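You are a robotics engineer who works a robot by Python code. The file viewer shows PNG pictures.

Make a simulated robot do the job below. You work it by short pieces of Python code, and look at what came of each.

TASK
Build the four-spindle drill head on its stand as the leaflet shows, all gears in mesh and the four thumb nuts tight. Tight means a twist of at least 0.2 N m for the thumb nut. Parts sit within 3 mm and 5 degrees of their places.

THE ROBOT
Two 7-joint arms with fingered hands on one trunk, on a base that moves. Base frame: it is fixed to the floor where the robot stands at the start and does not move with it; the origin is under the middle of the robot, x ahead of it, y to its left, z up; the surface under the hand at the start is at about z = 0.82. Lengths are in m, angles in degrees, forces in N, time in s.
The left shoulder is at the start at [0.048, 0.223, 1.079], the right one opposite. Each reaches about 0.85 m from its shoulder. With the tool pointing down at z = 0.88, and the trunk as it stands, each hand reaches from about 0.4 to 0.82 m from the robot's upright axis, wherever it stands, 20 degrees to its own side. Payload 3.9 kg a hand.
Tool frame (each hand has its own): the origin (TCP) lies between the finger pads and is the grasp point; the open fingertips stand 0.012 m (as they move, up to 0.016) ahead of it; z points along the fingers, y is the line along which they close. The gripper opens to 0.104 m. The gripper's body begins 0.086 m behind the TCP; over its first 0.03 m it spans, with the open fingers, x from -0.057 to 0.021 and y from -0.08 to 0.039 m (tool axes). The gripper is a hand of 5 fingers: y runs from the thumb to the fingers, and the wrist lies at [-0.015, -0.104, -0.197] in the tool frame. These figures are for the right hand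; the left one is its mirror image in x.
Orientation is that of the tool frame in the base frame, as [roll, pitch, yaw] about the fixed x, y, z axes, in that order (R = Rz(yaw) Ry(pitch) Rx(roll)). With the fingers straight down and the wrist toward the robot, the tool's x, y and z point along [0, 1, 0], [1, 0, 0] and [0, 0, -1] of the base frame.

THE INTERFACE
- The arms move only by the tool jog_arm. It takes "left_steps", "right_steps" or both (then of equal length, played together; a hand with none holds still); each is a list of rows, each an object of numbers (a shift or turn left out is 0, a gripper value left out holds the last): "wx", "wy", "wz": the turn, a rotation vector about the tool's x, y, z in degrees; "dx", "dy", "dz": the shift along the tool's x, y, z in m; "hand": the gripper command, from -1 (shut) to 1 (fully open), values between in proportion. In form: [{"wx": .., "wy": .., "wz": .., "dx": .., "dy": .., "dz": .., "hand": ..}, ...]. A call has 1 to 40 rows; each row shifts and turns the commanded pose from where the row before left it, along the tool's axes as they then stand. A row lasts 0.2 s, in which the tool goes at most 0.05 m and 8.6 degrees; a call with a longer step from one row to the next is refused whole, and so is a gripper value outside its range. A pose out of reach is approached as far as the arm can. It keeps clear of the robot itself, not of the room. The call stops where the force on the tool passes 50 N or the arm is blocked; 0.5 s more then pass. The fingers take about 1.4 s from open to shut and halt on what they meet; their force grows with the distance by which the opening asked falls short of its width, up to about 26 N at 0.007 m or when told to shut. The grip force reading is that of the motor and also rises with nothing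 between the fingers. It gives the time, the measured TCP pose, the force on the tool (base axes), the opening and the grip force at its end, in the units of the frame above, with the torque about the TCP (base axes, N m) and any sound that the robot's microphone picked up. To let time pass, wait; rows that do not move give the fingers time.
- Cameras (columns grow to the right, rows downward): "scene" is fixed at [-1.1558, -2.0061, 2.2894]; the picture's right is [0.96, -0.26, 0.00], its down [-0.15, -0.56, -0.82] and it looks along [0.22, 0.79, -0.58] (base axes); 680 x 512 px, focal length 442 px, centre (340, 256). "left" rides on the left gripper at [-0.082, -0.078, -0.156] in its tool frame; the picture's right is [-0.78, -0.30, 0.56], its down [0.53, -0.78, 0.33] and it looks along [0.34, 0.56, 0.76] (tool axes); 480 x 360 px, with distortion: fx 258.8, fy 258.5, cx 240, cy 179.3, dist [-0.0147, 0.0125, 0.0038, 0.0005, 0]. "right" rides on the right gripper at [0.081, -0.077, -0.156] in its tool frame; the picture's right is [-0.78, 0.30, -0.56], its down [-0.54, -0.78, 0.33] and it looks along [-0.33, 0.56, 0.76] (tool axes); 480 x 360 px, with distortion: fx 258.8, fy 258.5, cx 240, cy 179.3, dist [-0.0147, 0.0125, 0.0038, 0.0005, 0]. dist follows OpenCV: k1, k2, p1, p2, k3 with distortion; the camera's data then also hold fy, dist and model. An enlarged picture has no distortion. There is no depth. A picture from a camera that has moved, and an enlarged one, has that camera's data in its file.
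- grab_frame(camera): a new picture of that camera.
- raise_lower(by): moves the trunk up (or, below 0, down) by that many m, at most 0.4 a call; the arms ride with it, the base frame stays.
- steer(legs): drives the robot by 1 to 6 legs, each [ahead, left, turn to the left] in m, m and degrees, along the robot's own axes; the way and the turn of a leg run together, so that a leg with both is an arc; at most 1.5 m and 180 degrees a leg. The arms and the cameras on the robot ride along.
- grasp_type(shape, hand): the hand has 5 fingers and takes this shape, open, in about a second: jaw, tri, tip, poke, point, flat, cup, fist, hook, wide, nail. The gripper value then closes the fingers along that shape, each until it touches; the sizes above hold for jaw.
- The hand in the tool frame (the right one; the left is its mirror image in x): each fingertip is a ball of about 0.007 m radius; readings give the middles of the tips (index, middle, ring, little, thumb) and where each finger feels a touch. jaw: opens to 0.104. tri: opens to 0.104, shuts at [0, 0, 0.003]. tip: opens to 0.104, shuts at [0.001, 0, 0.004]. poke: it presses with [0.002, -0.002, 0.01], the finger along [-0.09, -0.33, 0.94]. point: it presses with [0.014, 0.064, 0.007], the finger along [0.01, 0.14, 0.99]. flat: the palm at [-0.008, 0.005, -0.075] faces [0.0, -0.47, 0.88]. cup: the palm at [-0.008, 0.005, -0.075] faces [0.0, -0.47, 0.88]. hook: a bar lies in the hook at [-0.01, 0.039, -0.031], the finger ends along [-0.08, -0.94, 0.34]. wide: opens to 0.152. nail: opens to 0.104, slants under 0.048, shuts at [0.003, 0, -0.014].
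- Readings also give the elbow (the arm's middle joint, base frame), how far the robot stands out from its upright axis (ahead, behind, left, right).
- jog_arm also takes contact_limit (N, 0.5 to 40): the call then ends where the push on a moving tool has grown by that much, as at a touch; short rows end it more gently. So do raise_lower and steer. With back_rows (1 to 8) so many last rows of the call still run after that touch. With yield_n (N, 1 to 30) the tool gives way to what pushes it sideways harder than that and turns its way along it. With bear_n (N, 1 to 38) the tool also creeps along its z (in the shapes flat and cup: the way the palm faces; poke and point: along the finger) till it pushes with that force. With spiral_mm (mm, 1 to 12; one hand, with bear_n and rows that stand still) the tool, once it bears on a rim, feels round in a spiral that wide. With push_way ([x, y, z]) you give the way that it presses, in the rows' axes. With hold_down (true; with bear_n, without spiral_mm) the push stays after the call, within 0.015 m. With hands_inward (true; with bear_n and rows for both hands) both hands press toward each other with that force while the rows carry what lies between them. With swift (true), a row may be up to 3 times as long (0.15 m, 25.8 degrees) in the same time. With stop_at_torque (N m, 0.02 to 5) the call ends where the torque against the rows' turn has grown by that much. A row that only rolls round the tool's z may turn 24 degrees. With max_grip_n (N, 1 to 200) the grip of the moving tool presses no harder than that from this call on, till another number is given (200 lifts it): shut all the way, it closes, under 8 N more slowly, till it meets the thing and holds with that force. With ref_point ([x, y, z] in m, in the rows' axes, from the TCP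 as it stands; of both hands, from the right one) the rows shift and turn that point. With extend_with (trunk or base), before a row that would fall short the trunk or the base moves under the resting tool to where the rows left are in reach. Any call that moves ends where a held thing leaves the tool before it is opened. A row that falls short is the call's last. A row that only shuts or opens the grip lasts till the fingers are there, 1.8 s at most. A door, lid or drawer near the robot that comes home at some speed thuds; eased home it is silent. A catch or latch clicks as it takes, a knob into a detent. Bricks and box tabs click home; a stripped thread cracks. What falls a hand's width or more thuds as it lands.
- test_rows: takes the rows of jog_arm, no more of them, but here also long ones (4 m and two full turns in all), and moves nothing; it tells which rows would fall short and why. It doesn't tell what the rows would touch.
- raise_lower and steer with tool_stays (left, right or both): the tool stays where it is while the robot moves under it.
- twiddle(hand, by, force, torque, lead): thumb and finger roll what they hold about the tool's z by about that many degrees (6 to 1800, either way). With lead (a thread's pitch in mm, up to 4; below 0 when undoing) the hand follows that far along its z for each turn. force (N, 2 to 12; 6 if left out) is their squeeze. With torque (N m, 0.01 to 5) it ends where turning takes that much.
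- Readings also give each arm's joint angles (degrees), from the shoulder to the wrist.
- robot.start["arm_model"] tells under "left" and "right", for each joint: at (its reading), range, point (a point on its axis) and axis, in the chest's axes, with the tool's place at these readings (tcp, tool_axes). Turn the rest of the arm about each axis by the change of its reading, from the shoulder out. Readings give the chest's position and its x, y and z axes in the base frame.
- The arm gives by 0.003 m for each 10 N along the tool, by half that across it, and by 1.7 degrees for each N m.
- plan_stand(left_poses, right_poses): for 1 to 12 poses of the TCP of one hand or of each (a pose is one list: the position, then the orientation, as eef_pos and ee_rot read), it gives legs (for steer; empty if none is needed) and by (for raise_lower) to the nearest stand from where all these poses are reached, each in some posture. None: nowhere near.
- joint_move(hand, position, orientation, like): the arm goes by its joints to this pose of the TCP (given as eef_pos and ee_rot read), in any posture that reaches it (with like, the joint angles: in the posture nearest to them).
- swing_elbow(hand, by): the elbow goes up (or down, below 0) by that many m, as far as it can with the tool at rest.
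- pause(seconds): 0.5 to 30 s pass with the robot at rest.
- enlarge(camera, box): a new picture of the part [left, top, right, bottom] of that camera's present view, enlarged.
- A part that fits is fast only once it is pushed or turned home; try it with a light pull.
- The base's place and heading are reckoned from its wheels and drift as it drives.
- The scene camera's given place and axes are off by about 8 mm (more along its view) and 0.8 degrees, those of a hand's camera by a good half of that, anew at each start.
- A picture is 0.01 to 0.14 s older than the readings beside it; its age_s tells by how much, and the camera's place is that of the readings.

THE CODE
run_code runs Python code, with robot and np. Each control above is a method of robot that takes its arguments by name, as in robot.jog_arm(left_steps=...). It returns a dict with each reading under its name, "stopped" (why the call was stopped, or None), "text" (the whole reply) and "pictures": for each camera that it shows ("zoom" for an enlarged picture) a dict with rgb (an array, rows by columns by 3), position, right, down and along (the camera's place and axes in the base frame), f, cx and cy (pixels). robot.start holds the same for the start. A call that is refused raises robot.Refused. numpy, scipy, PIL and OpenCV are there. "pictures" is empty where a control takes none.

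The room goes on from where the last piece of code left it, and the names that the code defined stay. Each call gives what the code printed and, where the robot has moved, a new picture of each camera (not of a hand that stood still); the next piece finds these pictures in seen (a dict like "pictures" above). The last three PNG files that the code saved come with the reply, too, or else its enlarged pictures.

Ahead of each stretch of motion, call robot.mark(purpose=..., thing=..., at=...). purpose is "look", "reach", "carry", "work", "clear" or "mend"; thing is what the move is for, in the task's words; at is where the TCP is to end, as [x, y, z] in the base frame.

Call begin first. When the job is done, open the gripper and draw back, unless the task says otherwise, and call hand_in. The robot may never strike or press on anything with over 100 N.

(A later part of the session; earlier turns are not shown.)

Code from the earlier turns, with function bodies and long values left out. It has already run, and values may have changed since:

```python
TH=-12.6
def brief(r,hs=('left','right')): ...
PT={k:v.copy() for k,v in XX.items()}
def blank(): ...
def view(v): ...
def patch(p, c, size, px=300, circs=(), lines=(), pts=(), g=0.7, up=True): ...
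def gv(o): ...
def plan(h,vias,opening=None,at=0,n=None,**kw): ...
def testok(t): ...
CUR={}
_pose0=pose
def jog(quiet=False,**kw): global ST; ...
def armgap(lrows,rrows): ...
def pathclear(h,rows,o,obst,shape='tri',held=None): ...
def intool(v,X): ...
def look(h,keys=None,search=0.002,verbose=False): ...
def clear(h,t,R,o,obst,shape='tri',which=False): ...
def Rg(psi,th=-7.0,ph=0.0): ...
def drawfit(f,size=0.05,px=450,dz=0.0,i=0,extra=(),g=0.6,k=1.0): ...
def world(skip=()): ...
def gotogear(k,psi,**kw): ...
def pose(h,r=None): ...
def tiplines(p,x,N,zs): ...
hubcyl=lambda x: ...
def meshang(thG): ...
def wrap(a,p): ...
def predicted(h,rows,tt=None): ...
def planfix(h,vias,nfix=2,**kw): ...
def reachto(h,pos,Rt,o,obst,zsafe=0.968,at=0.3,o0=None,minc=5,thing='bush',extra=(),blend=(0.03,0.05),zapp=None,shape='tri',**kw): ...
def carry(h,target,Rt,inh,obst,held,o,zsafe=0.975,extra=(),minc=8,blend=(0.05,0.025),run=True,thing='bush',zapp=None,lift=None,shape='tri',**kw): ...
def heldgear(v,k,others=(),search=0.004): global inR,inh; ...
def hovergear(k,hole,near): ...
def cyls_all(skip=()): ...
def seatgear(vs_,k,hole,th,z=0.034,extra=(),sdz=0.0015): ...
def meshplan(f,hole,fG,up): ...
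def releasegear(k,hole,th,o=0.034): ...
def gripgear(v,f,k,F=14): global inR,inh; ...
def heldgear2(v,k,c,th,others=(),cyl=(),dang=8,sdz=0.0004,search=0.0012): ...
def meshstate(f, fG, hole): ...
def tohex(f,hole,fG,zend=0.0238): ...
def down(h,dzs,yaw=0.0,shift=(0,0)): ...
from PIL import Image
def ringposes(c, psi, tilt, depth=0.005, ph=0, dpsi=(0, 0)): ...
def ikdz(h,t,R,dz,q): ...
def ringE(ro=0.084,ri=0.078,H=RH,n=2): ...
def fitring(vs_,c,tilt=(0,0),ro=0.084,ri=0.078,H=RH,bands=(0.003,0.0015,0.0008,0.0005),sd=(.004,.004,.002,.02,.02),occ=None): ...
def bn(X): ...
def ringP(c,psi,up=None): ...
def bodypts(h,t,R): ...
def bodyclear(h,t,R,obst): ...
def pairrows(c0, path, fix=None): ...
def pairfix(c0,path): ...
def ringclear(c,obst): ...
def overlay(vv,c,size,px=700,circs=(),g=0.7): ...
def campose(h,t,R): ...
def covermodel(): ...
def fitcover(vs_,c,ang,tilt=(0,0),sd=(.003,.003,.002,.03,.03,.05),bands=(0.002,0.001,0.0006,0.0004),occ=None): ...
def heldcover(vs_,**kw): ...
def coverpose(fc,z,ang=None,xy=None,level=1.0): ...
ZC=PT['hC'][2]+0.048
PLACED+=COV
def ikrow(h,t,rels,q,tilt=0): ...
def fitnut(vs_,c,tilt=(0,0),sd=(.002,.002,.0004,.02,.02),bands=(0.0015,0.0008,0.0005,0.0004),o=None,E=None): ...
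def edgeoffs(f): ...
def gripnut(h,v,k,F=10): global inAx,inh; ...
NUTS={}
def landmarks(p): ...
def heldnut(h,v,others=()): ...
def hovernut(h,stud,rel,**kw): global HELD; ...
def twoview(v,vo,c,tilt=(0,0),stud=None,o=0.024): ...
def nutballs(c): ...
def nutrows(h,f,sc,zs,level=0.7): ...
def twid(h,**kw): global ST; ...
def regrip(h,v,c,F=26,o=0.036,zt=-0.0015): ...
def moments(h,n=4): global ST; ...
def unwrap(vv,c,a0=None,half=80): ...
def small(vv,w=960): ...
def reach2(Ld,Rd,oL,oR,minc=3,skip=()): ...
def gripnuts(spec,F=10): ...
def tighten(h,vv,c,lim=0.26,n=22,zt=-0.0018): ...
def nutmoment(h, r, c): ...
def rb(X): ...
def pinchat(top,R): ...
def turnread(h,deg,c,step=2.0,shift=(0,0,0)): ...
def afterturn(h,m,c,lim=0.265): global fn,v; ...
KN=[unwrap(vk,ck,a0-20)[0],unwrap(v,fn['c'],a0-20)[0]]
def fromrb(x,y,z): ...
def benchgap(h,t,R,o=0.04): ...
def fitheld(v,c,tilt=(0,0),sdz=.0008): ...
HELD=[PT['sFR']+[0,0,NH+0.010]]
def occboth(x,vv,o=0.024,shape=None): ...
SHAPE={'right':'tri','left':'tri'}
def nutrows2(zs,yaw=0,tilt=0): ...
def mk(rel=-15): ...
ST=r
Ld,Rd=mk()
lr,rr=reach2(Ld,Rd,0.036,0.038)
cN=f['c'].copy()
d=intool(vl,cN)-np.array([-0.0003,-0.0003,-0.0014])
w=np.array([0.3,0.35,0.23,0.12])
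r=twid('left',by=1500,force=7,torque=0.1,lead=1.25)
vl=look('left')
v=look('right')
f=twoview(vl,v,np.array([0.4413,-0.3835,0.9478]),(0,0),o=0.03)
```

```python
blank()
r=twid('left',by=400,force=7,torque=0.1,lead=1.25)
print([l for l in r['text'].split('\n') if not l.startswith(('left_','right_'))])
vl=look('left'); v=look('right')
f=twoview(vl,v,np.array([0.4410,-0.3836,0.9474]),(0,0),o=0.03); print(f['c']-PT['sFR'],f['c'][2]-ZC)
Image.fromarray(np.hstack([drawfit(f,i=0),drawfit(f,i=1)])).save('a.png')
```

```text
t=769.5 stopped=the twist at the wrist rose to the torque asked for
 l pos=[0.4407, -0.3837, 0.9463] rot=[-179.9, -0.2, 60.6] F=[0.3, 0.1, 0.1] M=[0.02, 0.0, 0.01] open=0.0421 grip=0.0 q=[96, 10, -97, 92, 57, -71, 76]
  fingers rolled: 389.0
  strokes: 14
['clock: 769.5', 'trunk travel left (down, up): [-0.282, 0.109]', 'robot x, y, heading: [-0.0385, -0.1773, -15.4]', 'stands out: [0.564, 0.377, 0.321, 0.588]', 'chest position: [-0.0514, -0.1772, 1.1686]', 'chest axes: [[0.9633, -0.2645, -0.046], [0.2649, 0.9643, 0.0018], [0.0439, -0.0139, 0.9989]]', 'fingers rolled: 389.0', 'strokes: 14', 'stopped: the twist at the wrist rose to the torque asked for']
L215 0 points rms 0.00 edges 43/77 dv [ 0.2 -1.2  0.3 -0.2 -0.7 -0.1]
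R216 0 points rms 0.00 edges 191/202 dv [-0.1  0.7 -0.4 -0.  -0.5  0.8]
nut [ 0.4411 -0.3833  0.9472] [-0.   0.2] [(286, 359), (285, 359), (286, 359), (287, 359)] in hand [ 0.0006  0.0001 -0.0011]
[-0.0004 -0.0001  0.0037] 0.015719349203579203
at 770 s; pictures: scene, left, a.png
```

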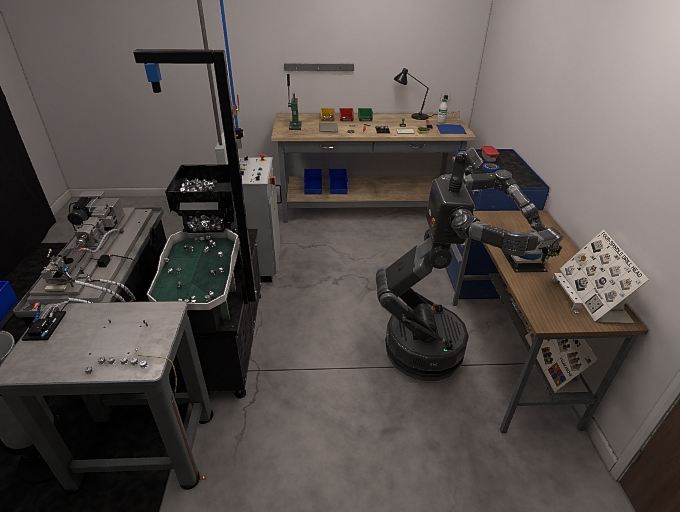

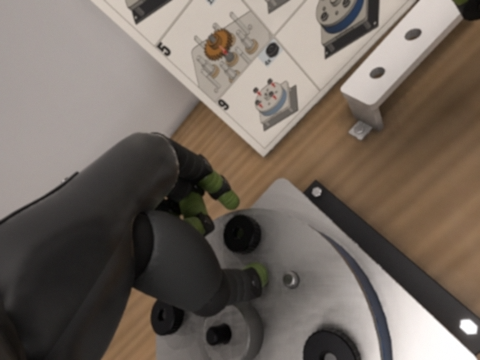

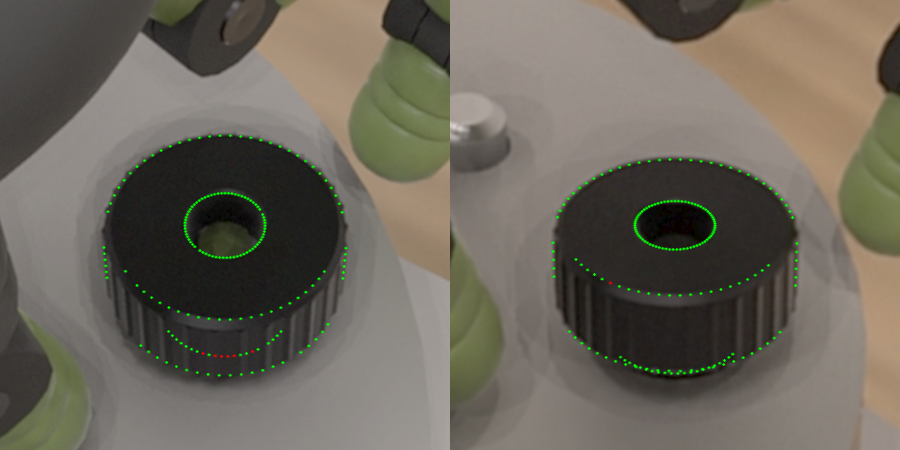

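```python
blank()
cN=f['c'].copy(); d=intool(vl,cN)-np.array([-0.0002,-0.0004,-0.0017]); print(d)
r=jog(left_steps=[dict(dx=d[0],dy=d[1],dz=d[2],hand=gv(0.034))])
vl=look('left'); v=look('right')
f=twoview(vl,v,cN,(0,0),o=0.034)
k0,aR=unwrap(v,cN); KR=[k0]
Image.fromarray(np.hstack([drawfit(f,i=0),drawfit(f,i=1)])).save('a.png')
print(r['left_fingertips'])
```

```text
[0.0008 0.0005 0.0006]
t=770.2 stopped=None
 l pos=[0.4422, -0.3833, 0.9453] rot=[-179.9, -0.2, 60.7] F=[0.3, -0.1, -1.1] M=[0.0, -0.02, 0.02] open=0.0323 grip=0.0 q=[96, 11, -98, 92, 57, -71, 76]
  left_touch: [[-0.0011, 0.0132, 0.0026], None, None, None, [0.0, -0.0129, 0.0028]]
  left joints allow a turn about the tool's z of: [120.0, -90.0]
L217 0 points rms 0.00 edges 68/76 dv [-0.7 -0.  -0.2  0.4  0.1  0.2]
R218 0 points rms 0.00 edges 182/202 dv [-0.1  0.7 -0.3 -0.  -0.6  0.8]
nut [ 0.4411 -0.3835  0.9473] [-0.1  0.2] [(277, 359), (277, 360), (276, 359), (277, 357)] in hand [-0.0011 -0.0001 -0.002 ]
[[-0.0014, 0.0188, 0.0024], [0.0095, -0.0035, -0.0479], [0.0247, -0.007, -0.0568], [0.0368, -0.0079, -0.0627], [-0.0007, -0.0191, 0.0024]]
at 770 s; pictures: scene, left, a.png
```

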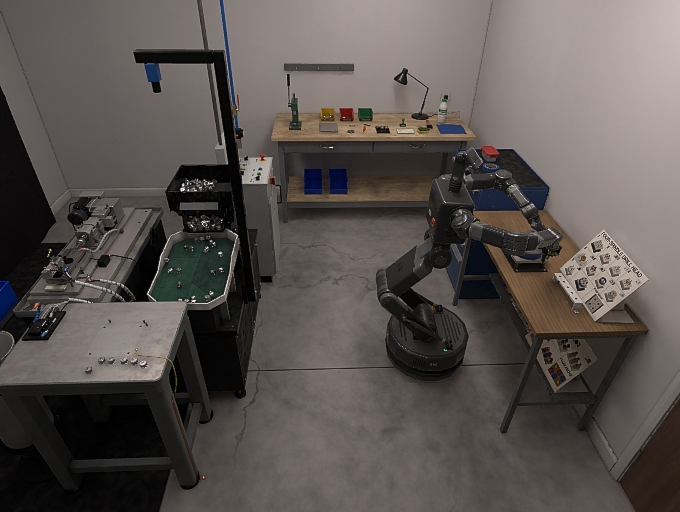

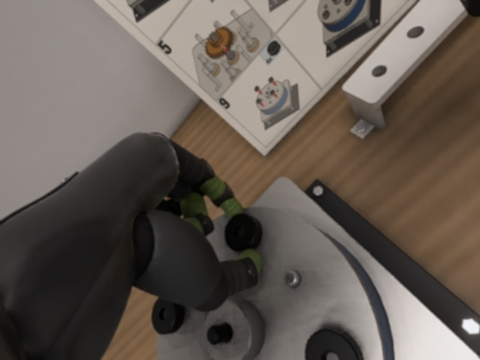

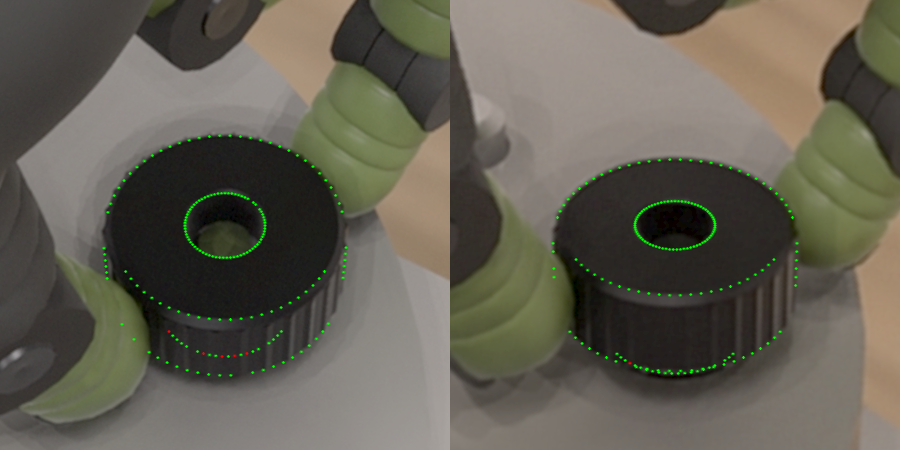

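```python
blank()
r=jog(left_steps=[dict(hand=-1)],max_grip_n=200)
m=turnread('left',16,cN)
v=look('right'); KR.append(unwrap(v,cN,aR)[0]); Image.fromarray(np.vstack(KR)).save('b.png')
vl=look('left'); f=twoview(vl,v,cN,(0,0),o=0.02)
```

```text
t=771.2 stopped=None
 l pos=[0.4423, -0.3828, 0.9452] rot=[-179.9, -0.3, 61.1] F=[0.5, 3.3, 1.0] M=[0.03, 0.0, 0.13] open=0.0239 grip=25.5 q=[96, 11, -98, 92, 57, -71, 76]
  left_mean force: [0.0, 0.46, 0.06]
  left_touch: [[-0.0021, 0.0132, 0.0028], None, None, None, [-0.0009, -0.0123, 0.0026]]
  right_mean force: [0.31, 0.03, -0.09]
  left joints allow a turn about the tool's z of: [120.0, -90.0]
t=773.3 stopped=None
 l pos=[0.4424, -0.3828, 0.945] rot=[-179.6, -0.2, 45.1] F=[0.4, 3.9, -0.3] M=[-0.01, 0.02, 0.2] open=0.0229 grip=26.3 q=[96, 14, -98, 92, 62, -61, 58]
  left_touch: [[-0.0012, 0.0129, 0.0034], None, None, None, [-0.0033, -0.013, 0.0022]]
  left joints allow a turn about the tool's z of: [110.0, -110.0]
torque 0.205 tips [-0.0009  0.0175  0.0036 -0.0037 -0.0186  0.002 ]
R219 0 points rms 0.00 edges 184/203 dv [-0.2  0.6 -0.2 -0.  -0.4  0.8]
L220 0 points rms 0.00 edges 58/67 dv [ 0.2 -0.1 -0.1  0.2 -0.2 -0.1]
nut [ 0.4412 -0.3835  0.9472] [0.  0.1] [(157, 291), (191, 316), (191, 320), (195, 325)] in hand [-0.0021  0.0002 -0.0038]
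at 773 s; pictures: scene, left, a.png, b.png
```

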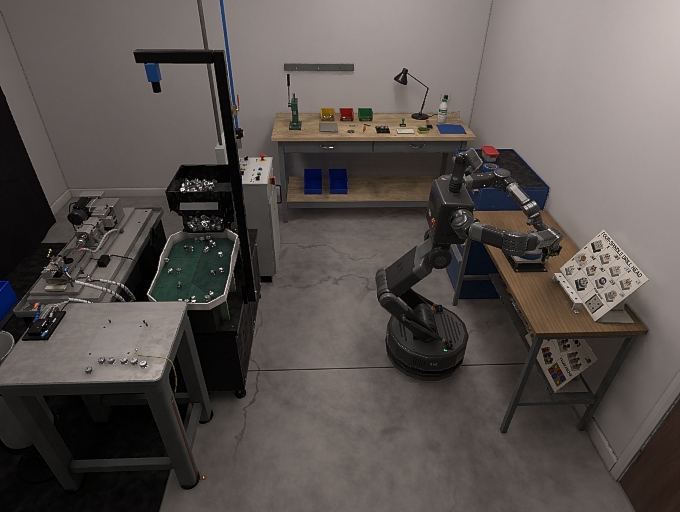

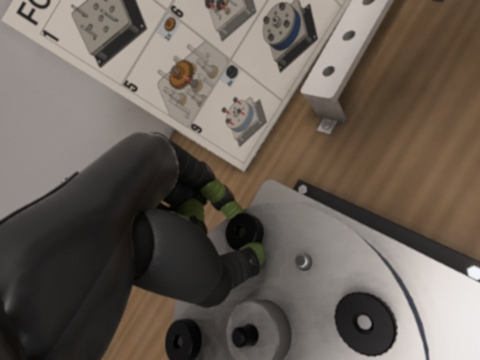

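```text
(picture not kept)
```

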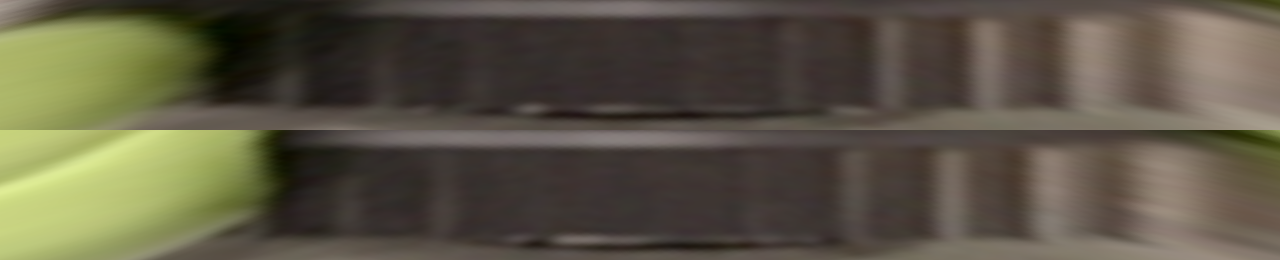

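```python
blank()
m=turnread('left',11,cN)
if m>0.265:
    robot.mark(purpose='clear',thing='thumb nut',at=list(map(float,cN))); jog(left_steps=[dict(hand=gv(0.038))])
v=look('right'); KR.append(unwrap(v,cN,aR)[0]); Image.fromarray(np.vstack(KR)).save('b.png')
vl=look('left'); f=twoview(vl,v,cN,(0,0),o=0.03)
```

```text
t=775.0 stopped=None
 l pos=[0.438, -0.3853, 0.9453] rot=[-179.8, 0.0, 33.8] F=[-5.6, -1.6, 0.6] M=[-0.02, -0.04, 0.2] open=0.0225 grip=25.7 q=[95, 16, -96, 91, 68, -55, 43]
  left_touch: [[-0.0008, 0.0123, 0.0029], None, None, None, [0.0021, -0.013, 0.0019]]
  left joints allow a turn about the tool's z of: [100.0, -120.0]
torque 0.194 tips [-0.0009  0.0158  0.0025  0.0008 -0.0176  0.0016]
R221 0 points rms 0.00 edges 180/201 dv [-0.6  0.1  0.1 -0.  -0.7  0.7]
L222 0 points rms 0.00 edges 80/90 dv [ 0.6  0.5 -0.1  0.2 -0.3 -0. ]
nut [ 0.4415 -0.3832  0.9467] [-0.1  0.2] [(249, 331), (265, 344), (264, 345), (265, 341)] in hand [ 0.0041 -0.     -0.0016]
at 775 s; pictures: scene, left, a.png, b.png
```

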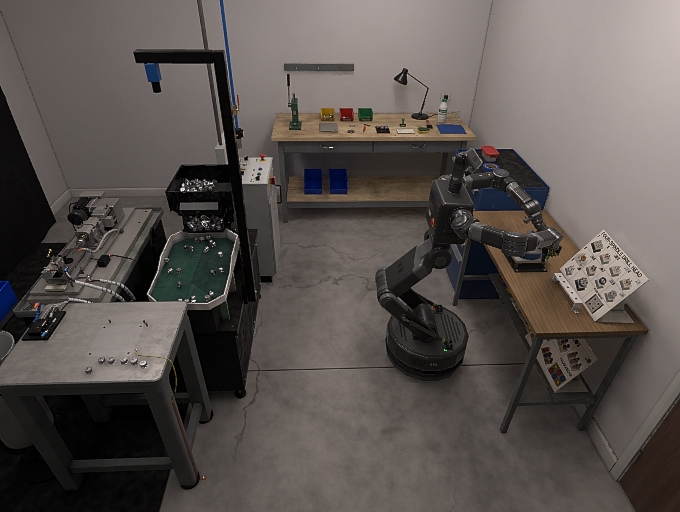

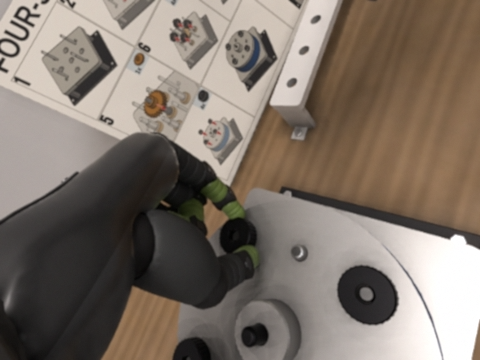

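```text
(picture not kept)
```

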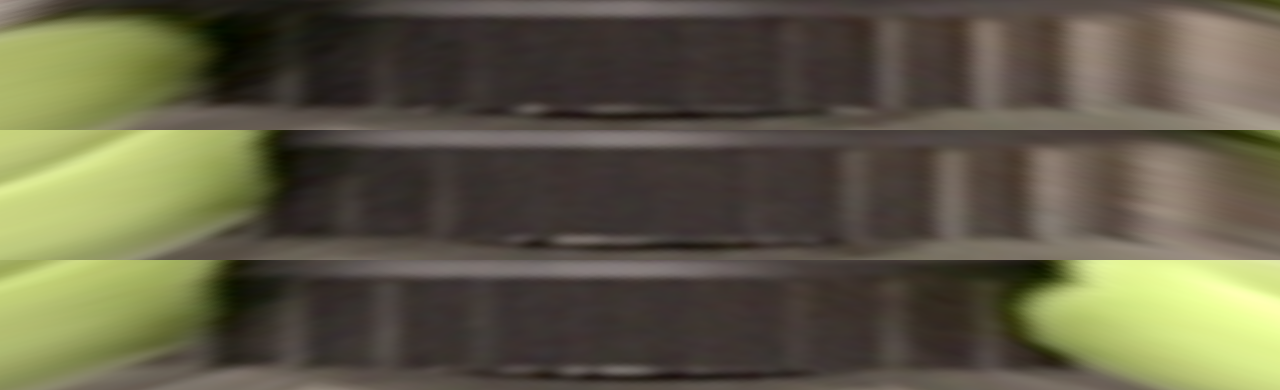

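```python
blank()
robot.mark(purpose='mend',thing='thumb nut',at=list(map(float,cN+[0,0,-0.0017])))
r=jog(left_steps=[dict(hand=gv(0.038))])
v=look('right'); KR.append(unwrap(v,cN,aR)[0]); Image.fromarray(np.vstack(KR)).save('b.png')
vl=look('left'); f=twoview(vl,v,cN,(0,0),o=0.038); print(r['left_fingertips'])
Image.fromarray(np.hstack([drawfit(f,i=0),drawfit(f,i=1)])).save('a.png')
```

```text
t=777.7 stopped=None
 l pos=[0.439, -0.3849, 0.9462] rot=[-179.8, 0.1, 33.8] F=[0.2, 0.1, 0.3] M=[0.0, 0.04, -0.01] open=0.0403 grip=0.1 q=[95, 16, -96, 91, 68, -55, 43]
  left_mean force: [-7.26, 0.85, 0.23]
  right_mean force: [-0.03, 0.09, 0.03]
  left joints allow a turn about the tool's z of: [100.0, -120.0]
R223 0 points rms 0.00 edges 189/203 dv [-0.8  0.7 -1.  -0.4  0.4  1.3]
L224 0 points rms 0.00 edges 58/76 dv [-0.2  0.1 -0.   0.2  0.   0.5]
nut [ 0.4412 -0.3833  0.9471] [-0.   0.6] [(286, 362), (284, 363), (284, 365), (284, 363)] in hand [ 0.0029 -0.0002 -0.0028]
[[0.0001, 0.0272, 0.0043], [0.0091, -0.0038, -0.0486], [0.0249, -0.007, -0.0551], [0.036, -0.0086, -0.0615], [0.0001, -0.027, 0.0026]]
at 778 s; pictures: scene, left, b.png, a.png
```

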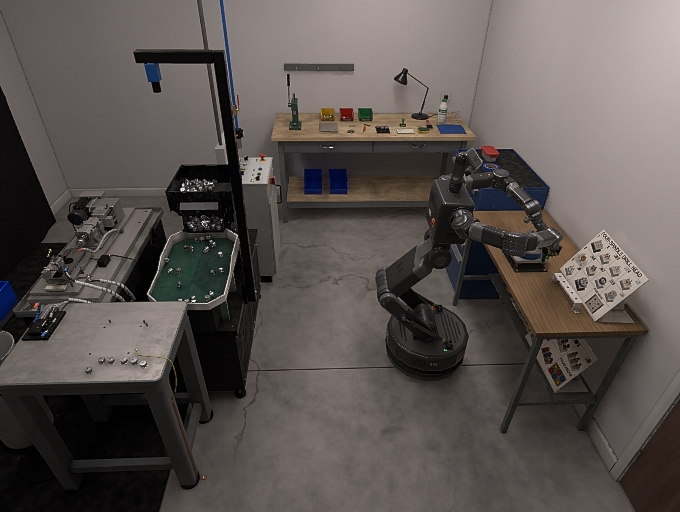

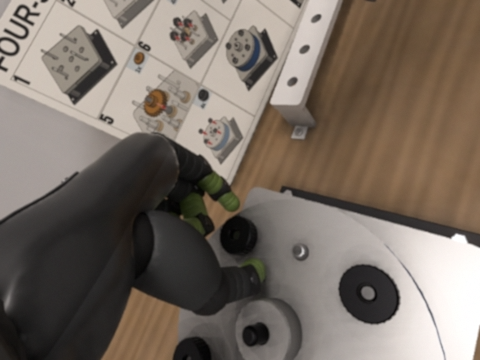

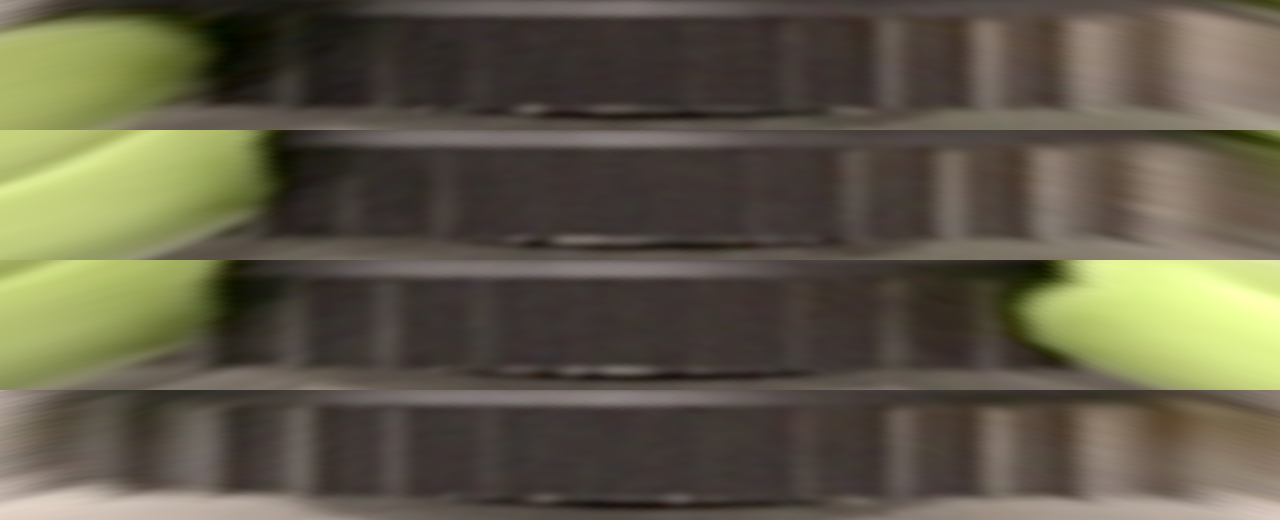

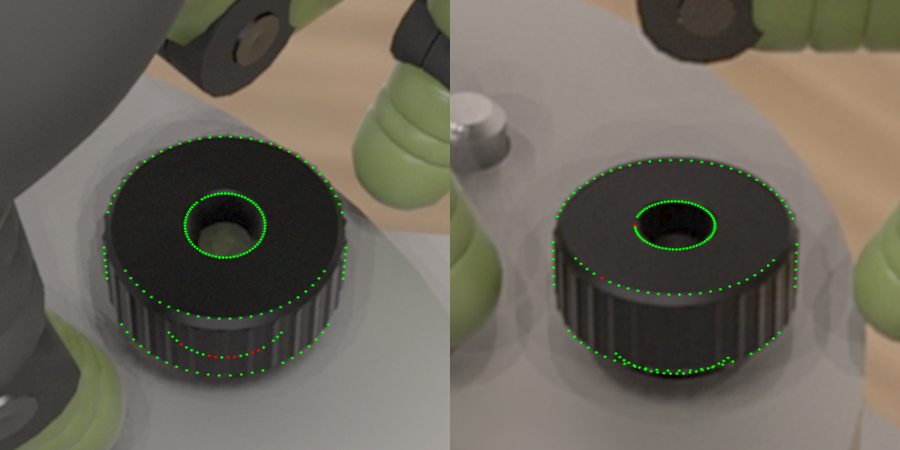

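```python
blank()
near=predicted('left',[dict(dz=-0.0001)]).mean(0)
print('drift of a 16 deg turn',np.round(1000*(predicted('left',[dict(wz=2)]*8).mean(0)-near),2))
r=jog(left_steps=[dict(dx=0.0014,dz=-0.0004),dict(dx=0.0013,dy=0.0001,dz=-0.0003,hand=gv(0.034))])
v=look('right'); vl=look('left'); f=twoview(vl,v,cN,(0,0),o=0.034); print(r['left_fingertips'])
Image.fromarray(np.hstack([drawfit(f,i=0),drawfit(f,i=1)])).save('a.png')
```

```text
drift of a 16 deg turn [ 0.13  0.05 -0.48]
t=778.6 stopped=None
 l pos=[0.4446, -0.3824, 0.9469] rot=[-179.8, 0.1, 33.8] F=[-0.2, -0.6, -0.2] M=[-0.05, 0.02, 0.0] open=0.0331 grip=0.0 q=[95, 16, -96, 90, 68, -55, 42]
  left joints allow a turn about the tool's z of: [100.0, -120.0]
R225 0 points rms 0.00 edges 190/204 dv [-0.8  0.7 -1.  -0.3  0.4  1.3]
L226 0 points rms 0.00 edges 67/82 dv [ 0.2  0.7 -0.3  1.2 -0.2 -0.1]
nut [ 0.4407 -0.3833  0.9472] [-0.6 -2. ] [(192, 322), (227, 358), (242, 349), (240, 346)] in hand [-0.0042 -0.0005 -0.0019]
[[-0.0001, 0.0246, 0.0042], [0.0083, -0.004, -0.0473], [0.0249, -0.007, -0.0551], [0.0356, -0.0078, -0.0623], [-0.0005, -0.0236, 0.0034]]
at 779 s; pictures: scene, left, a.png
```

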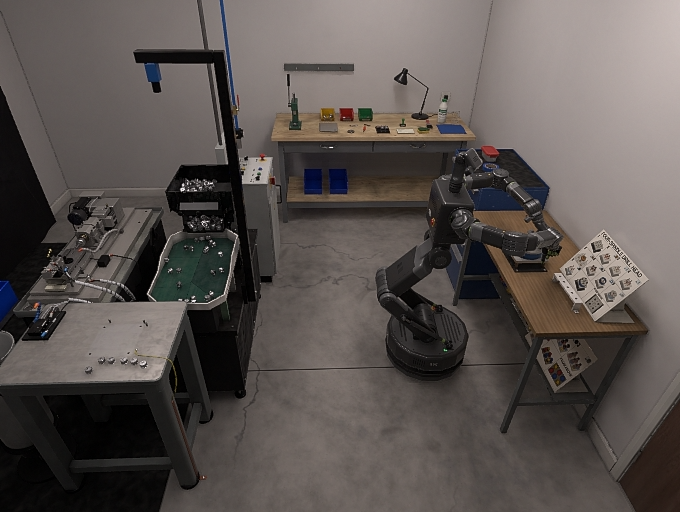

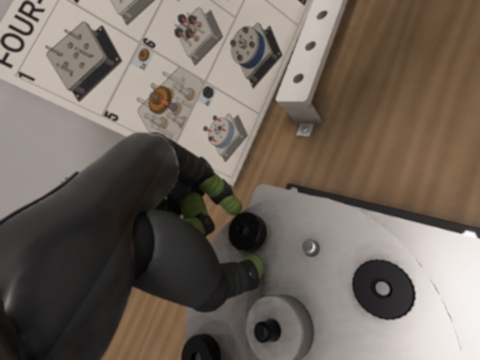

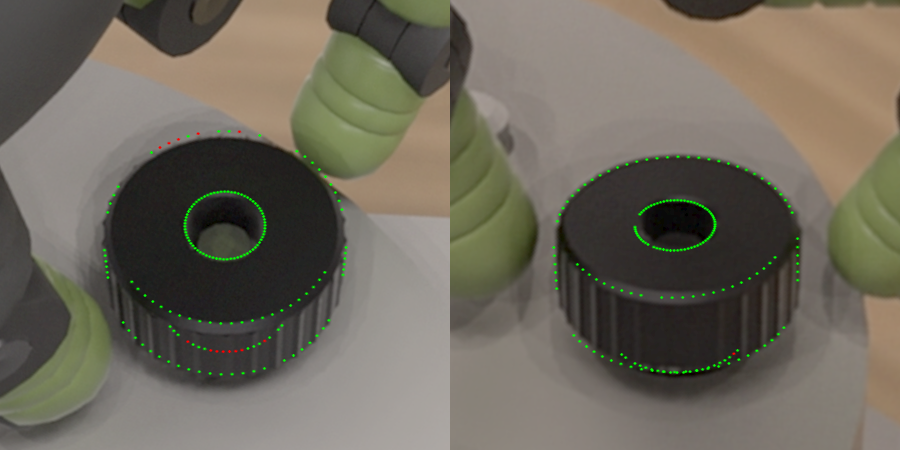

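```python
blank()
vl=look('left'); print(intool(vl,cN))
f=twoview(vl,v,cN,(0,0),o=0.034)
f1=fitnut([vl],cN,sd=(.003,.003,.0002,.005,.005),o=0.034); print(f1['c'],intool(vl,f1['c']),f1['good'])
Image.fromarray(np.hstack([drawfit(f,i=0),drawfit(f,i=1),drawfit(f1)])).save('a.png')
```

```text
L227 0 points rms 0.00 edges 66/82 dv [ 0.2  0.7 -0.3  1.2 -0.3 -0.1]
[-0.0038 -0.0002 -0.0019]
nut [ 0.4407 -0.3833  0.9472] [-0.7 -2. ] [(196, 338), (241, 350), (243, 346), (240, 343)] in hand [-0.0042 -0.0005 -0.0019]
[ 0.4404 -0.3832  0.9471] [-0.0044 -0.0007 -0.0018] (136, 160)
at 779 s; pictures: a.png
```

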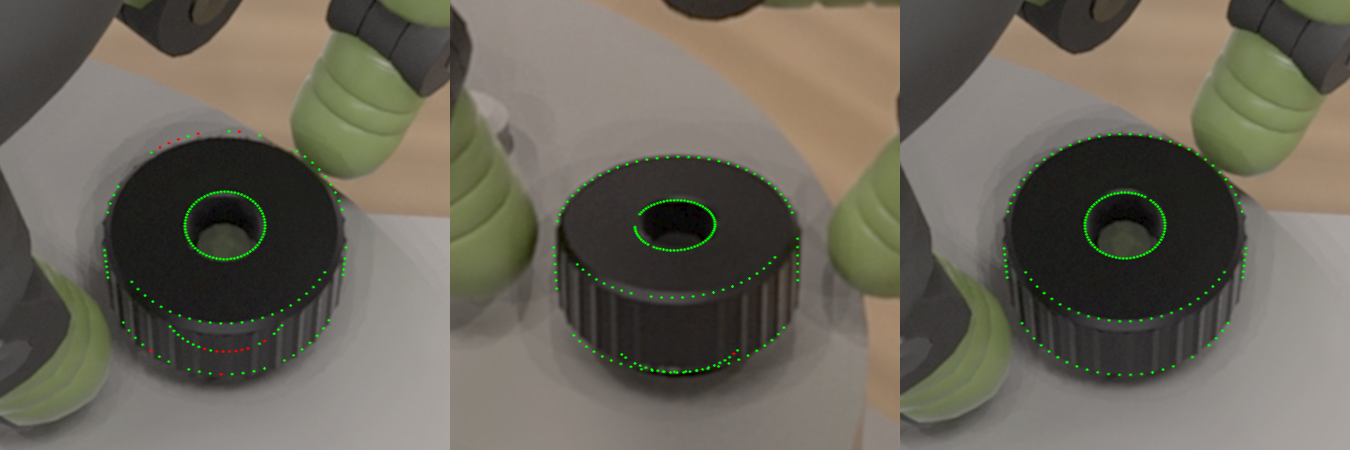

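```python
blank()
r=jog(left_steps=[dict(dx=-0.0018,dy=-0.0001),dict(dx=-0.0018,dy=-0.0001)])
v=look('right'); vl=look('left'); f=twoview(vl,v,cN,(0,0),o=0.034); print(r['left_fingertips'])
Image.fromarray(np.hstack([drawfit(f,i=0),drawfit(f,i=1)])).save('a.png')
print(r['text'])
```

```text
t=779.3 stopped=None
 l pos=[0.4413, -0.3839, 0.9445] rot=[-179.8, 0.2, 34.0] F=[-0.4, 0.9, -1.3] M=[-0.01, 0.03, 0.01] open=0.0354 grip=0.0 q=[95, 16, -96, 91, 68, -55, 42]
  left joints allow a turn about the tool's z of: [100.0, -120.0]
R228 0 points rms 0.00 edges 186/204 dv [-0.8  0.7 -1.  -0.4  0.5  1.4]
L229 0 points rms 0.00 edges 62/83 dv [ 0.1  0.3 -0.2  0.7 -0.1  0.1]
nut [ 0.4406 -0.3833  0.9471] [-0.2 -2.3] [(186, 346), (218, 338), (222, 340), (224, 342)] in hand [-0.0014 -0.0001 -0.0025]
[[0.0009, 0.0246, 0.0039], [0.0083, -0.004, -0.0473], [0.0249, -0.007, -0.0551], [0.0356, -0.0078, -0.0623], [-0.0002, -0.0258, 0.003]]
clock: 779.3
left_eef_pos: [0.4413, -0.3839, 0.9445]
left_ee_rot: [-179.8, 0.2, 34.0]
left_force: [-0.4, 0.9, -1.3]
left_moment: [-0.01, 0.03, 0.01]
left_opening: 0.0354
left_gripper_force: 0.0
left_shape: tip
left_fingertips: [[0.0009, 0.0246, 0.0039], [0.0083, -0.004, -0.0473], [0.0249, -0.007, -0.0551], [0.0356, -0.0078, -0.0623], [-0.0002, -0.0258, 0.003]]
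left_joint angles: [94.8, 16.2, -96.0, 90.6, 68.2, -54.9, 42.2]
left_elbow: [0.3716, 0.0144, 1.1723]
right_eef_pos: [0.3349, -0.5452, 0.9911]
right_ee_rot: [179.7, 0.2, 127.7]
right_force: [-0.5, 0.2, -0.4]
right_moment: [-0.01, 0.0, 0.03]
right_opening: 0.0374
right_gripper_force: 0.0
right_shape: tri
right_fingertips: [[0.0072, 0.0259, 0.0042], [-0.0082, 0.0259, 0.0045], [-0.0245, -0.0068, -0.0558], [-0.0352, -0.008, -0.0613], [-0.0011, -0.0268, 0.0025]]
right_joint angles: [-47.1, 117.0, 44.0, 109.1, 117.9, -40.9, -23.7]
right_elbow: [-0.0221, -0.7136, 1.2557]
left joints allow a turn about the tool's z of: [100.0, -120.0]
trunk travel left (down, up): [-0.279, 0.112]
robot x, y, heading: [-0.0385, -0.1773, -15.4]
stands out: [0.573, 0.379, 0.357, 0.589]
chest position: [-0.0504, -0.1769, 1.1664]
chest axes: [[0.9632, -0.2645, -0.0483], [0.2649, 0.9643, 0.0016], [0.0461, -0.0143, 0.9988]]
at 779 s; pictures: scene, a.png
```

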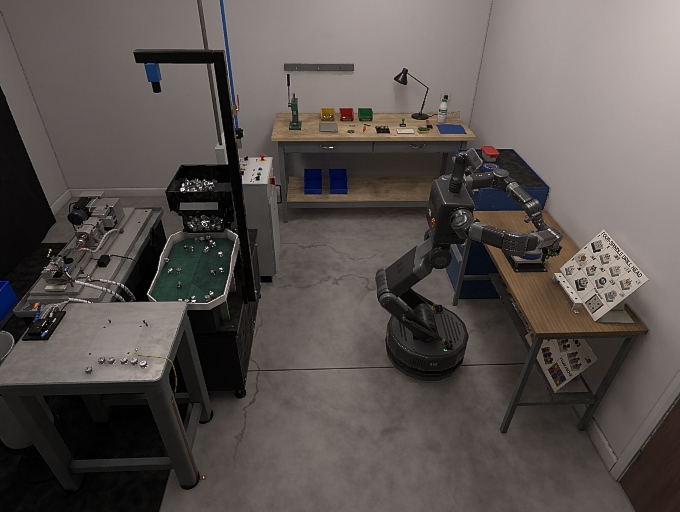

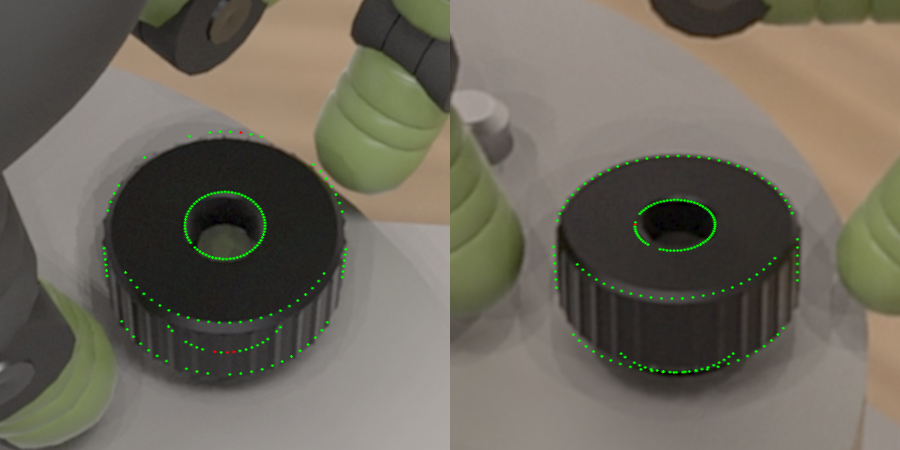

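```python
blank()
robot.mark(purpose='work',thing='thumb nut',at=list(map(float,cN+[0,0,-0.0017])))
r=jog(left_steps=[dict(hand=-1)],max_grip_n=200)
pstar=np.array([0.4417,-0.3835,0.9455]); LOG=[]
for i,deg in enumerate((8,6,4,4,3,3)):
    t,R=_pose0('left'); e=R.T@(pstar-t); sh=np.where(np.abs(e)>0.001,0.4*e,0)
    m=turnread('left',deg,cN,shift=tuple(sh)); t,R=_pose0('left'); e=R.T@(pstar-t); LOG.append(m); print('  off',np.round(e*1000,1),'F tool',np.round(R.T@np.array(ST['left_force']),1))
    if m>0.275 or np.hypot(e[0],e[1])>0.003: break
robot.mark(purpose='clear',thing='thumb nut',at=list(map(float,cN+[0,0,0.04])))
r=jog(left_steps=[dict(hand=gv(0.040))])
v=look('right'); KR.append(unwrap(v,cN,aR)[0]); Image.fromarray(np.vstack(KR)).save('b.png')
vl=look('left'); f=twoview(vl,v,cN,(0,0),o=0.04); print(LOG)
```

```text
t=781.2 stopped=None
 l pos=[0.4415, -0.3836, 0.9441] rot=[-179.7, 0.2, 34.0] F=[0.0, 1.4, -1.2] M=[0.0, -0.03, 0.0] open=0.0212 grip=26.3 q=[95, 16, -96, 91, 68, -55, 42]
  left_mean force: [0.16, 0.86, 0.07]
  left_touch: [[-0.0009, 0.0125, 0.0032], None, None, None, [0.0001, -0.0129, 0.0027]]
  right_mean force: [-0.14, 0.14, 0.26]
  left joints allow a turn about the tool's z of: [100.0, -120.0]
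t=782.5 stopped=None
 l pos=[0.443, -0.3829, 0.9459] rot=[-179.5, -0.5, 26.3] F=[2.9, 3.3, -2.3] M=[-0.01, -0.03, 0.06] open=0.0212 grip=25.7 q=[94, 17, -95, 89, 73, -53, 30]
  left_touch: [[-0.0012, 0.0129, 0.0033], None, None, None, [-0.0012, -0.0131, 0.0018]]
  left joints allow a turn about the tool's z of: [90.0, -130.0]
torque 0.065 tips [-0.0015  0.0175  0.0031 -0.0013 -0.017   0.002 ]
  off [-1.4 -0.   0.4] F tool [ 4.  -1.7  2.3]
t=783.6 stopped=None
 l pos=[0.4431, -0.3832, 0.9462] rot=[-179.6, -0.5, 20.1] F=[3.5, 4.0, -2.4] M=[-0.04, -0.04, 0.08] open=0.0208 grip=26.6 q=[93, 17, -94, 87, 78, -51, 20]
  left_touch: [[-0.0012, 0.0134, 0.0031], None, None, None, [-0.003, -0.0114, 0.0028]]
  left joints allow a turn about the tool's z of: [80.0, -130.0]
torque 0.087 tips [-0.0015  0.0175  0.0031 -0.0038 -0.0165  0.0028]
  off [-1.4 -0.2  0.7] F tool [ 4.6 -2.5  2.5]
t=784.4 stopped=None
 l pos=[0.4415, -0.3828, 0.9459] rot=[-179.5, -0.3, 16.4] F=[3.7, 3.4, 0.1] M=[-0.02, 0.01, 0.13] open=0.0208 grip=25.7 q=[93, 17, -93, 86, 82, -51, 14]
  left_touch: [[-0.0009, 0.0133, 0.0028], None, None, None, [-0.0037, -0.0132, 0.0038]]
  left joints allow a turn about the tool's z of: [80.0, -140.0]
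torque 0.129 tips [-0.0015  0.0175  0.0031 -0.0022 -0.0169  0.0031]
  off [-0.   0.7  0.4] F tool [ 4.5 -2.2 -0.1]
t=785.2 stopped=None
 l pos=[0.441, -0.3832, 0.946] rot=[-179.7, -0.5, 12.5] F=[3.4, 3.0, -0.3] M=[0.0, -0.02, 0.24] open=0.0204 grip=25.6 q=[92, 17, -92, 85, 85, -51, 7]
  left_touch: [[-0.0012, 0.0126, 0.0042], None, None, None, [-0.0031, -0.0127, 0.0031]]
  left joints allow a turn about the tool's z of: [80.0, -140.0]
torque 0.239 tips [-0.0015  0.0175  0.0031 -0.0038 -0.0163  0.0034]
  off [0.6 0.4 0.5] F tool [ 4.  -2.2  0.3]
t=785.9 stopped=None
 l pos=[0.4369, -0.3849, 0.9465] rot=[-179.7, 0.0, 9.2] F=[-4.2, 1.8, -0.1] M=[-0.02, 0.01, 0.1] open=0.0205 grip=26.4 q=[92, 17, -92, 84, 88, -51, 2]
  left_touch: [[-0.0012, 0.0118, 0.0027], None, None, None, [0.0012, -0.0125, 0.0022]]
  left joints allow a turn about the tool's z of: [70.0, -150.0]
torque 0.086 tips [-0.0021  0.0151  0.0034 -0.0017 -0.0174  0.0029]
  off [ 5.  -0.6  1. ] F tool [-3.9 -2.4  0.1]
t=789.4 stopped=None
 l pos=[0.4358, -0.3833, 0.9454] rot=[-179.7, -0.1, 9.2] F=[-0.2, -0.2, -0.9] M=[-0.04, -0.01, -0.02] open=0.0412 grip=0.0 q=[92, 17, -92, 84, 88, -51, 2]
  left_mean force: [-0.19, 0.08, 0.03]
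  right_mean force: [0.0, -0.01, 0.07]
  left joints allow a turn about the tool's z of: [80.0, -150.0]
R230 0 points rms 0.00 edges 183/200 dv [-0.9  0.6 -1.  -0.4  0.4  1.2]
L231 0 points rms 0.00 edges 64/80 dv [ 0.4 -1.  -0.1 -0.1 -1.  -0.3]
nut [ 0.4405 -0.3838  0.9464] [0.4 0.3] [(163, 336), (212, 328), (218, 335), (225, 347)] in hand [ 0.0049  0.0003 -0.0028]
[np.float64(0.0648980026966528), np.float64(0.08739372818989934), np.float64(0.12925893148058654), np.float64(0.2391322664215395), np.float64(0.08586943141204928)]
at 789 s; pictures: scene, left, a.png, b.png
```

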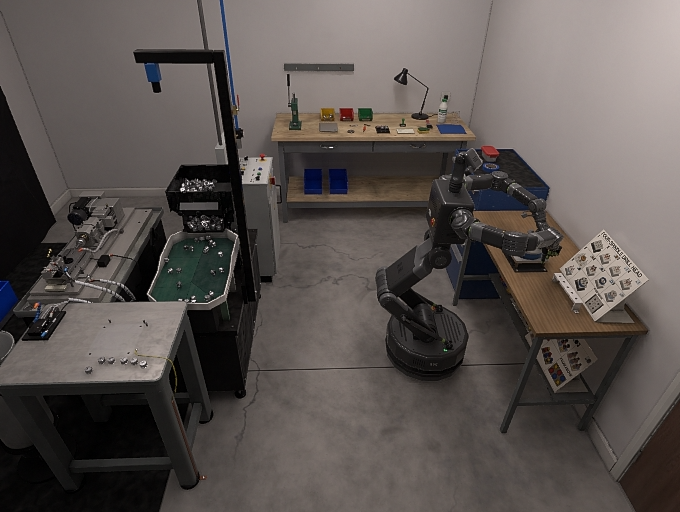

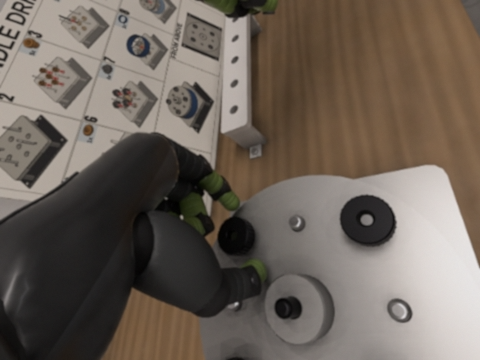

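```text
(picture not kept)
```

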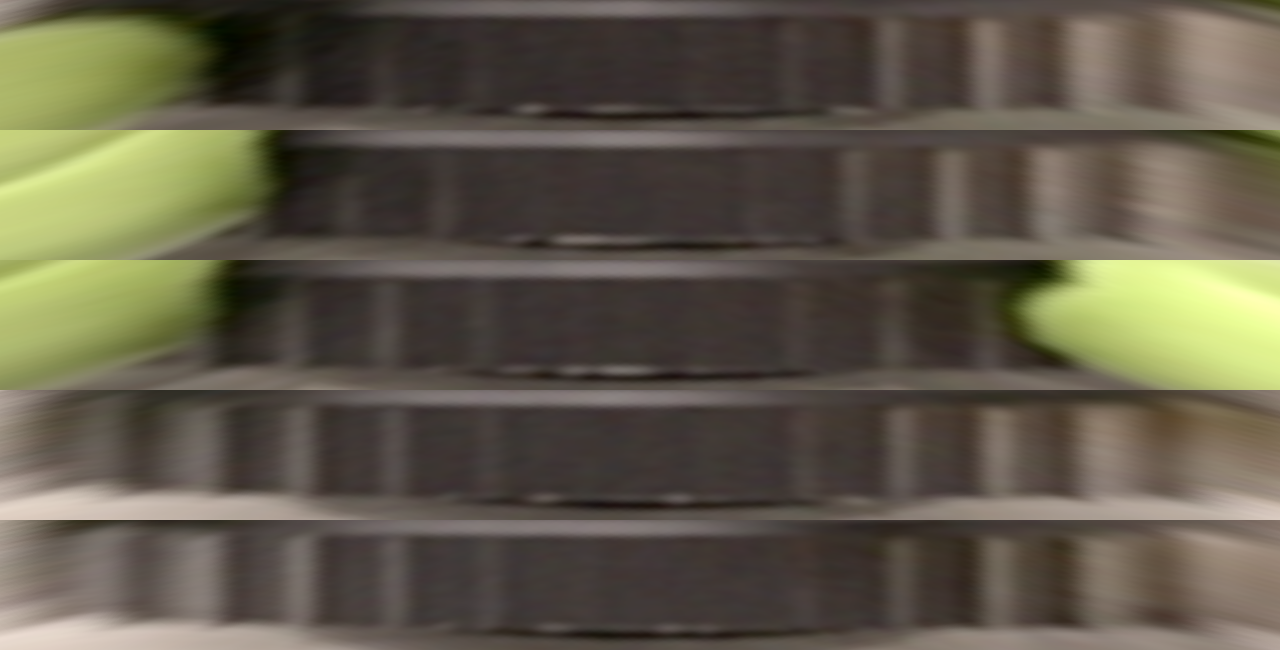

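```python
blank()
g=robot.grab_frame(camera='right'); print([k for k in g]); 
g=robot.test_rows(left_steps=[dict(dz=-0.0001)]); print([k for k in g])
print(len(KN)); Image.fromarray(np.vstack(KN)).save('b.png')
print(ST['text'])
near=predicted('left',[dict(dz=-0.0001)]); print(np.round(near*1000,1))
```

```text
['stopped', 'text', 'taken', 'pictures']
['stopped', 'text', 'every row is in reach', 'left fingertips at the last pose, as now bent (base frame)', 'pictures']
4
clock: 789.4
left_eef_pos: [0.4358, -0.3833, 0.9454]
left_ee_rot: [-179.7, -0.1, 9.2]
left_force: [-0.2, -0.2, -0.9]
left_mean force: [-0.19, 0.08, 0.03]
left_moment: [-0.04, -0.01, -0.02]
left_opening: 0.0412
left_gripper_force: 0.0
left_shape: tip
left_fingertips: [[-0.0003, 0.0272, 0.0039], [0.0087, -0.005, -0.0468], [0.0248, -0.0069, -0.0556], [0.0357, -0.0095, -0.0623], [-0.0003, -0.0288, 0.0031]]
left_joint angles: [91.7, 17.2, -92.0, 84.4, 87.7, -50.9, 2.3]
left_elbow: [0.377, 0.0216, 1.1596]
right_eef_pos: [0.335, -0.5452, 0.9911]
right_ee_rot: [179.7, 0.2, 127.7]
right_force: [-0.3, 0.4, -1.1]
right_mean force: [0.0, -0.01, 0.07]
right_moment: [0.0, 0.0, 0.03]
right_opening: 0.0374
right_gripper_force: 0.1
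right_shape: tri
right_fingertips: [[0.0072, 0.0259, 0.0042], [-0.0082, 0.0259, 0.0045], [-0.0245, -0.0068, -0.0558], [-0.0352, -0.008, -0.0613], [-0.0011, -0.0268, 0.0025]]
right_joint angles: [-47.2, 117.0, 44.0, 109.1, 117.8, -40.8, -23.7]
right_elbow: [-0.0195, -0.7111, 1.2583]
left joints allow a turn about the tool's z of: [80.0, -150.0]
trunk travel left (down, up): [-0.279, 0.112]
robot x, y, heading: [-0.0385, -0.1773, -15.4]
stands out: [0.575, 0.378, 0.363, 0.589]
chest position: [-0.0503, -0.1766, 1.1645]
chest axes: [[0.9632, -0.2645, -0.0482], [0.2649, 0.9643, 0.0015], [0.0461, -0.0142, 0.9988]]
[[ 5.3  0.2  2.4]
 [ 5.6 -0.8  3.5]
 [ 5.1 -0.1  3.6]
 [ 5.7 -0.4  2.8]
 [ 5.2 -0.1  3.3]]
at 789 s; pictures: scene, a.png, b.png
```

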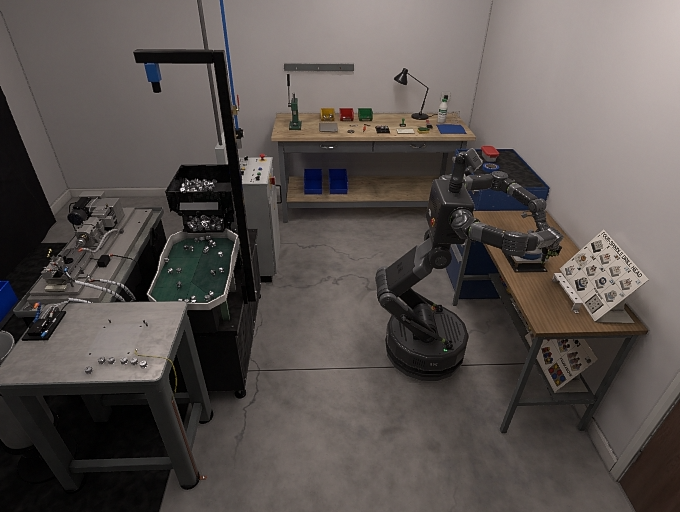

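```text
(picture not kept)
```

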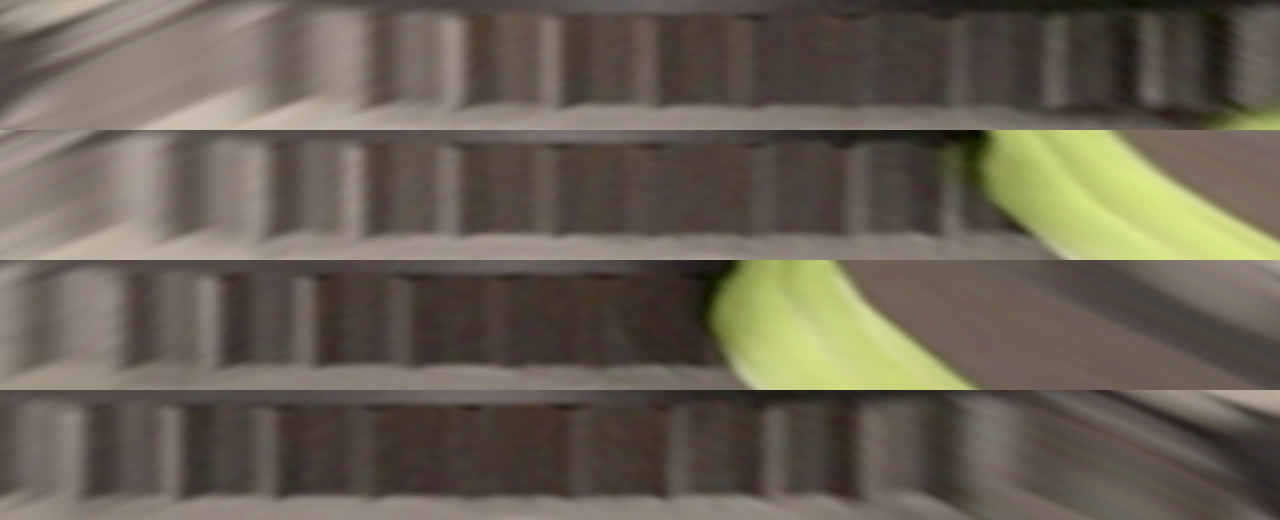

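```python
blank()
NUTS['sFR']=cN.copy(); PLACED.append(('nutFR',cN.copy(),0.0137))
tL,RL=pose('left'); tR,RR=pose('right')
end=np.array([0.355,-0.085,1.02])
Ld=dict(vias=[(tL+[0,0,0.05],RL),(end,Rg(TH-72,-8))],blend=0.02,opening=0.104,at=0.45)
lr=plan('left',**Ld)
rr=[dict(hand=1.0) for _ in lr]
tt=robot.test_rows(left_steps=lr,right_steps=rr); print(len(lr),testok(tt) or tt['text'])
WC=world()
print(pathclear('left',lr,0.041,WC,'tip'),pathclear('left',lr,0.104,WC,'tip'),clear('right',tR,RR,0.104,WC,'tri',which=True),armgap(lr,rr))
print([l.get('hand') for l in lr])
assert testok(tt)
robot.mark(purpose='clear',thing='drill head',at=list(map(float,end)))
r=jog(left_steps=lr,right_steps=rr)
HELD[:]=[]
vl=look('left'); v=look('right')
qa=patch(view(vl),PT['hC']+[0,0,0.03],0.28,700,g=0.8); qb=patch(view(v),PT['hC']+[0,0,0.03],0.28,700,g=0.8)
Image.fromarray(np.hstack([qa['rgb'],qb['rgb']])).save('a.png')
```

```text
12 True
[  2   7  19  24  29  34  51  61  86 116 141 155] [ -8  -5  10  33  36  33  42  56  70  95 119 133] (np.float64(0.0988), 'cover', array([0.009, 0.058, 0.004])) [118 115 125 156 190 225 261 298 336 336 336 336]
[None, None, None, None, None, 1.0, 1.0, 1.0, 1.0, 1.0, 1.0, 1.0]
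t=793.1 stopped=None
 l pos=[0.3622, -0.0859, 1.0246] rot=[172.0, 0.0, 5.0] F=[-0.9, 0.5, -0.5] M=[-0.02, -0.04, -0.02] open=0.0987 grip=0.0 q=[89, 77, -77, 126, 112, -56, -24]
 r pos=[0.3349, -0.5453, 0.991] rot=[179.7, 0.3, 127.7] F=[-0.4, -0.6, -0.7] M=[0.01, 0.0, 0.0] open=0.1037 grip=0.1 q=[-48, 117, 44, 109, 118, -40, -24]
  left joints allow a turn about the tool's z of: [180.0, -50.0]
  right joints allow a turn about the tool's z of: [160.0, -110.0]
L232 0 points rms 0.00 edges 165/177 dv [ 0.6 -0.1  0.2  0.2 -0.5  0.5]
R233 0 points rms 0.00 edges 194/204 dv [-0.8  0.8 -1.2 -0.4  0.6  1.4]
at 793 s; pictures: scene, right, left, a.png
```

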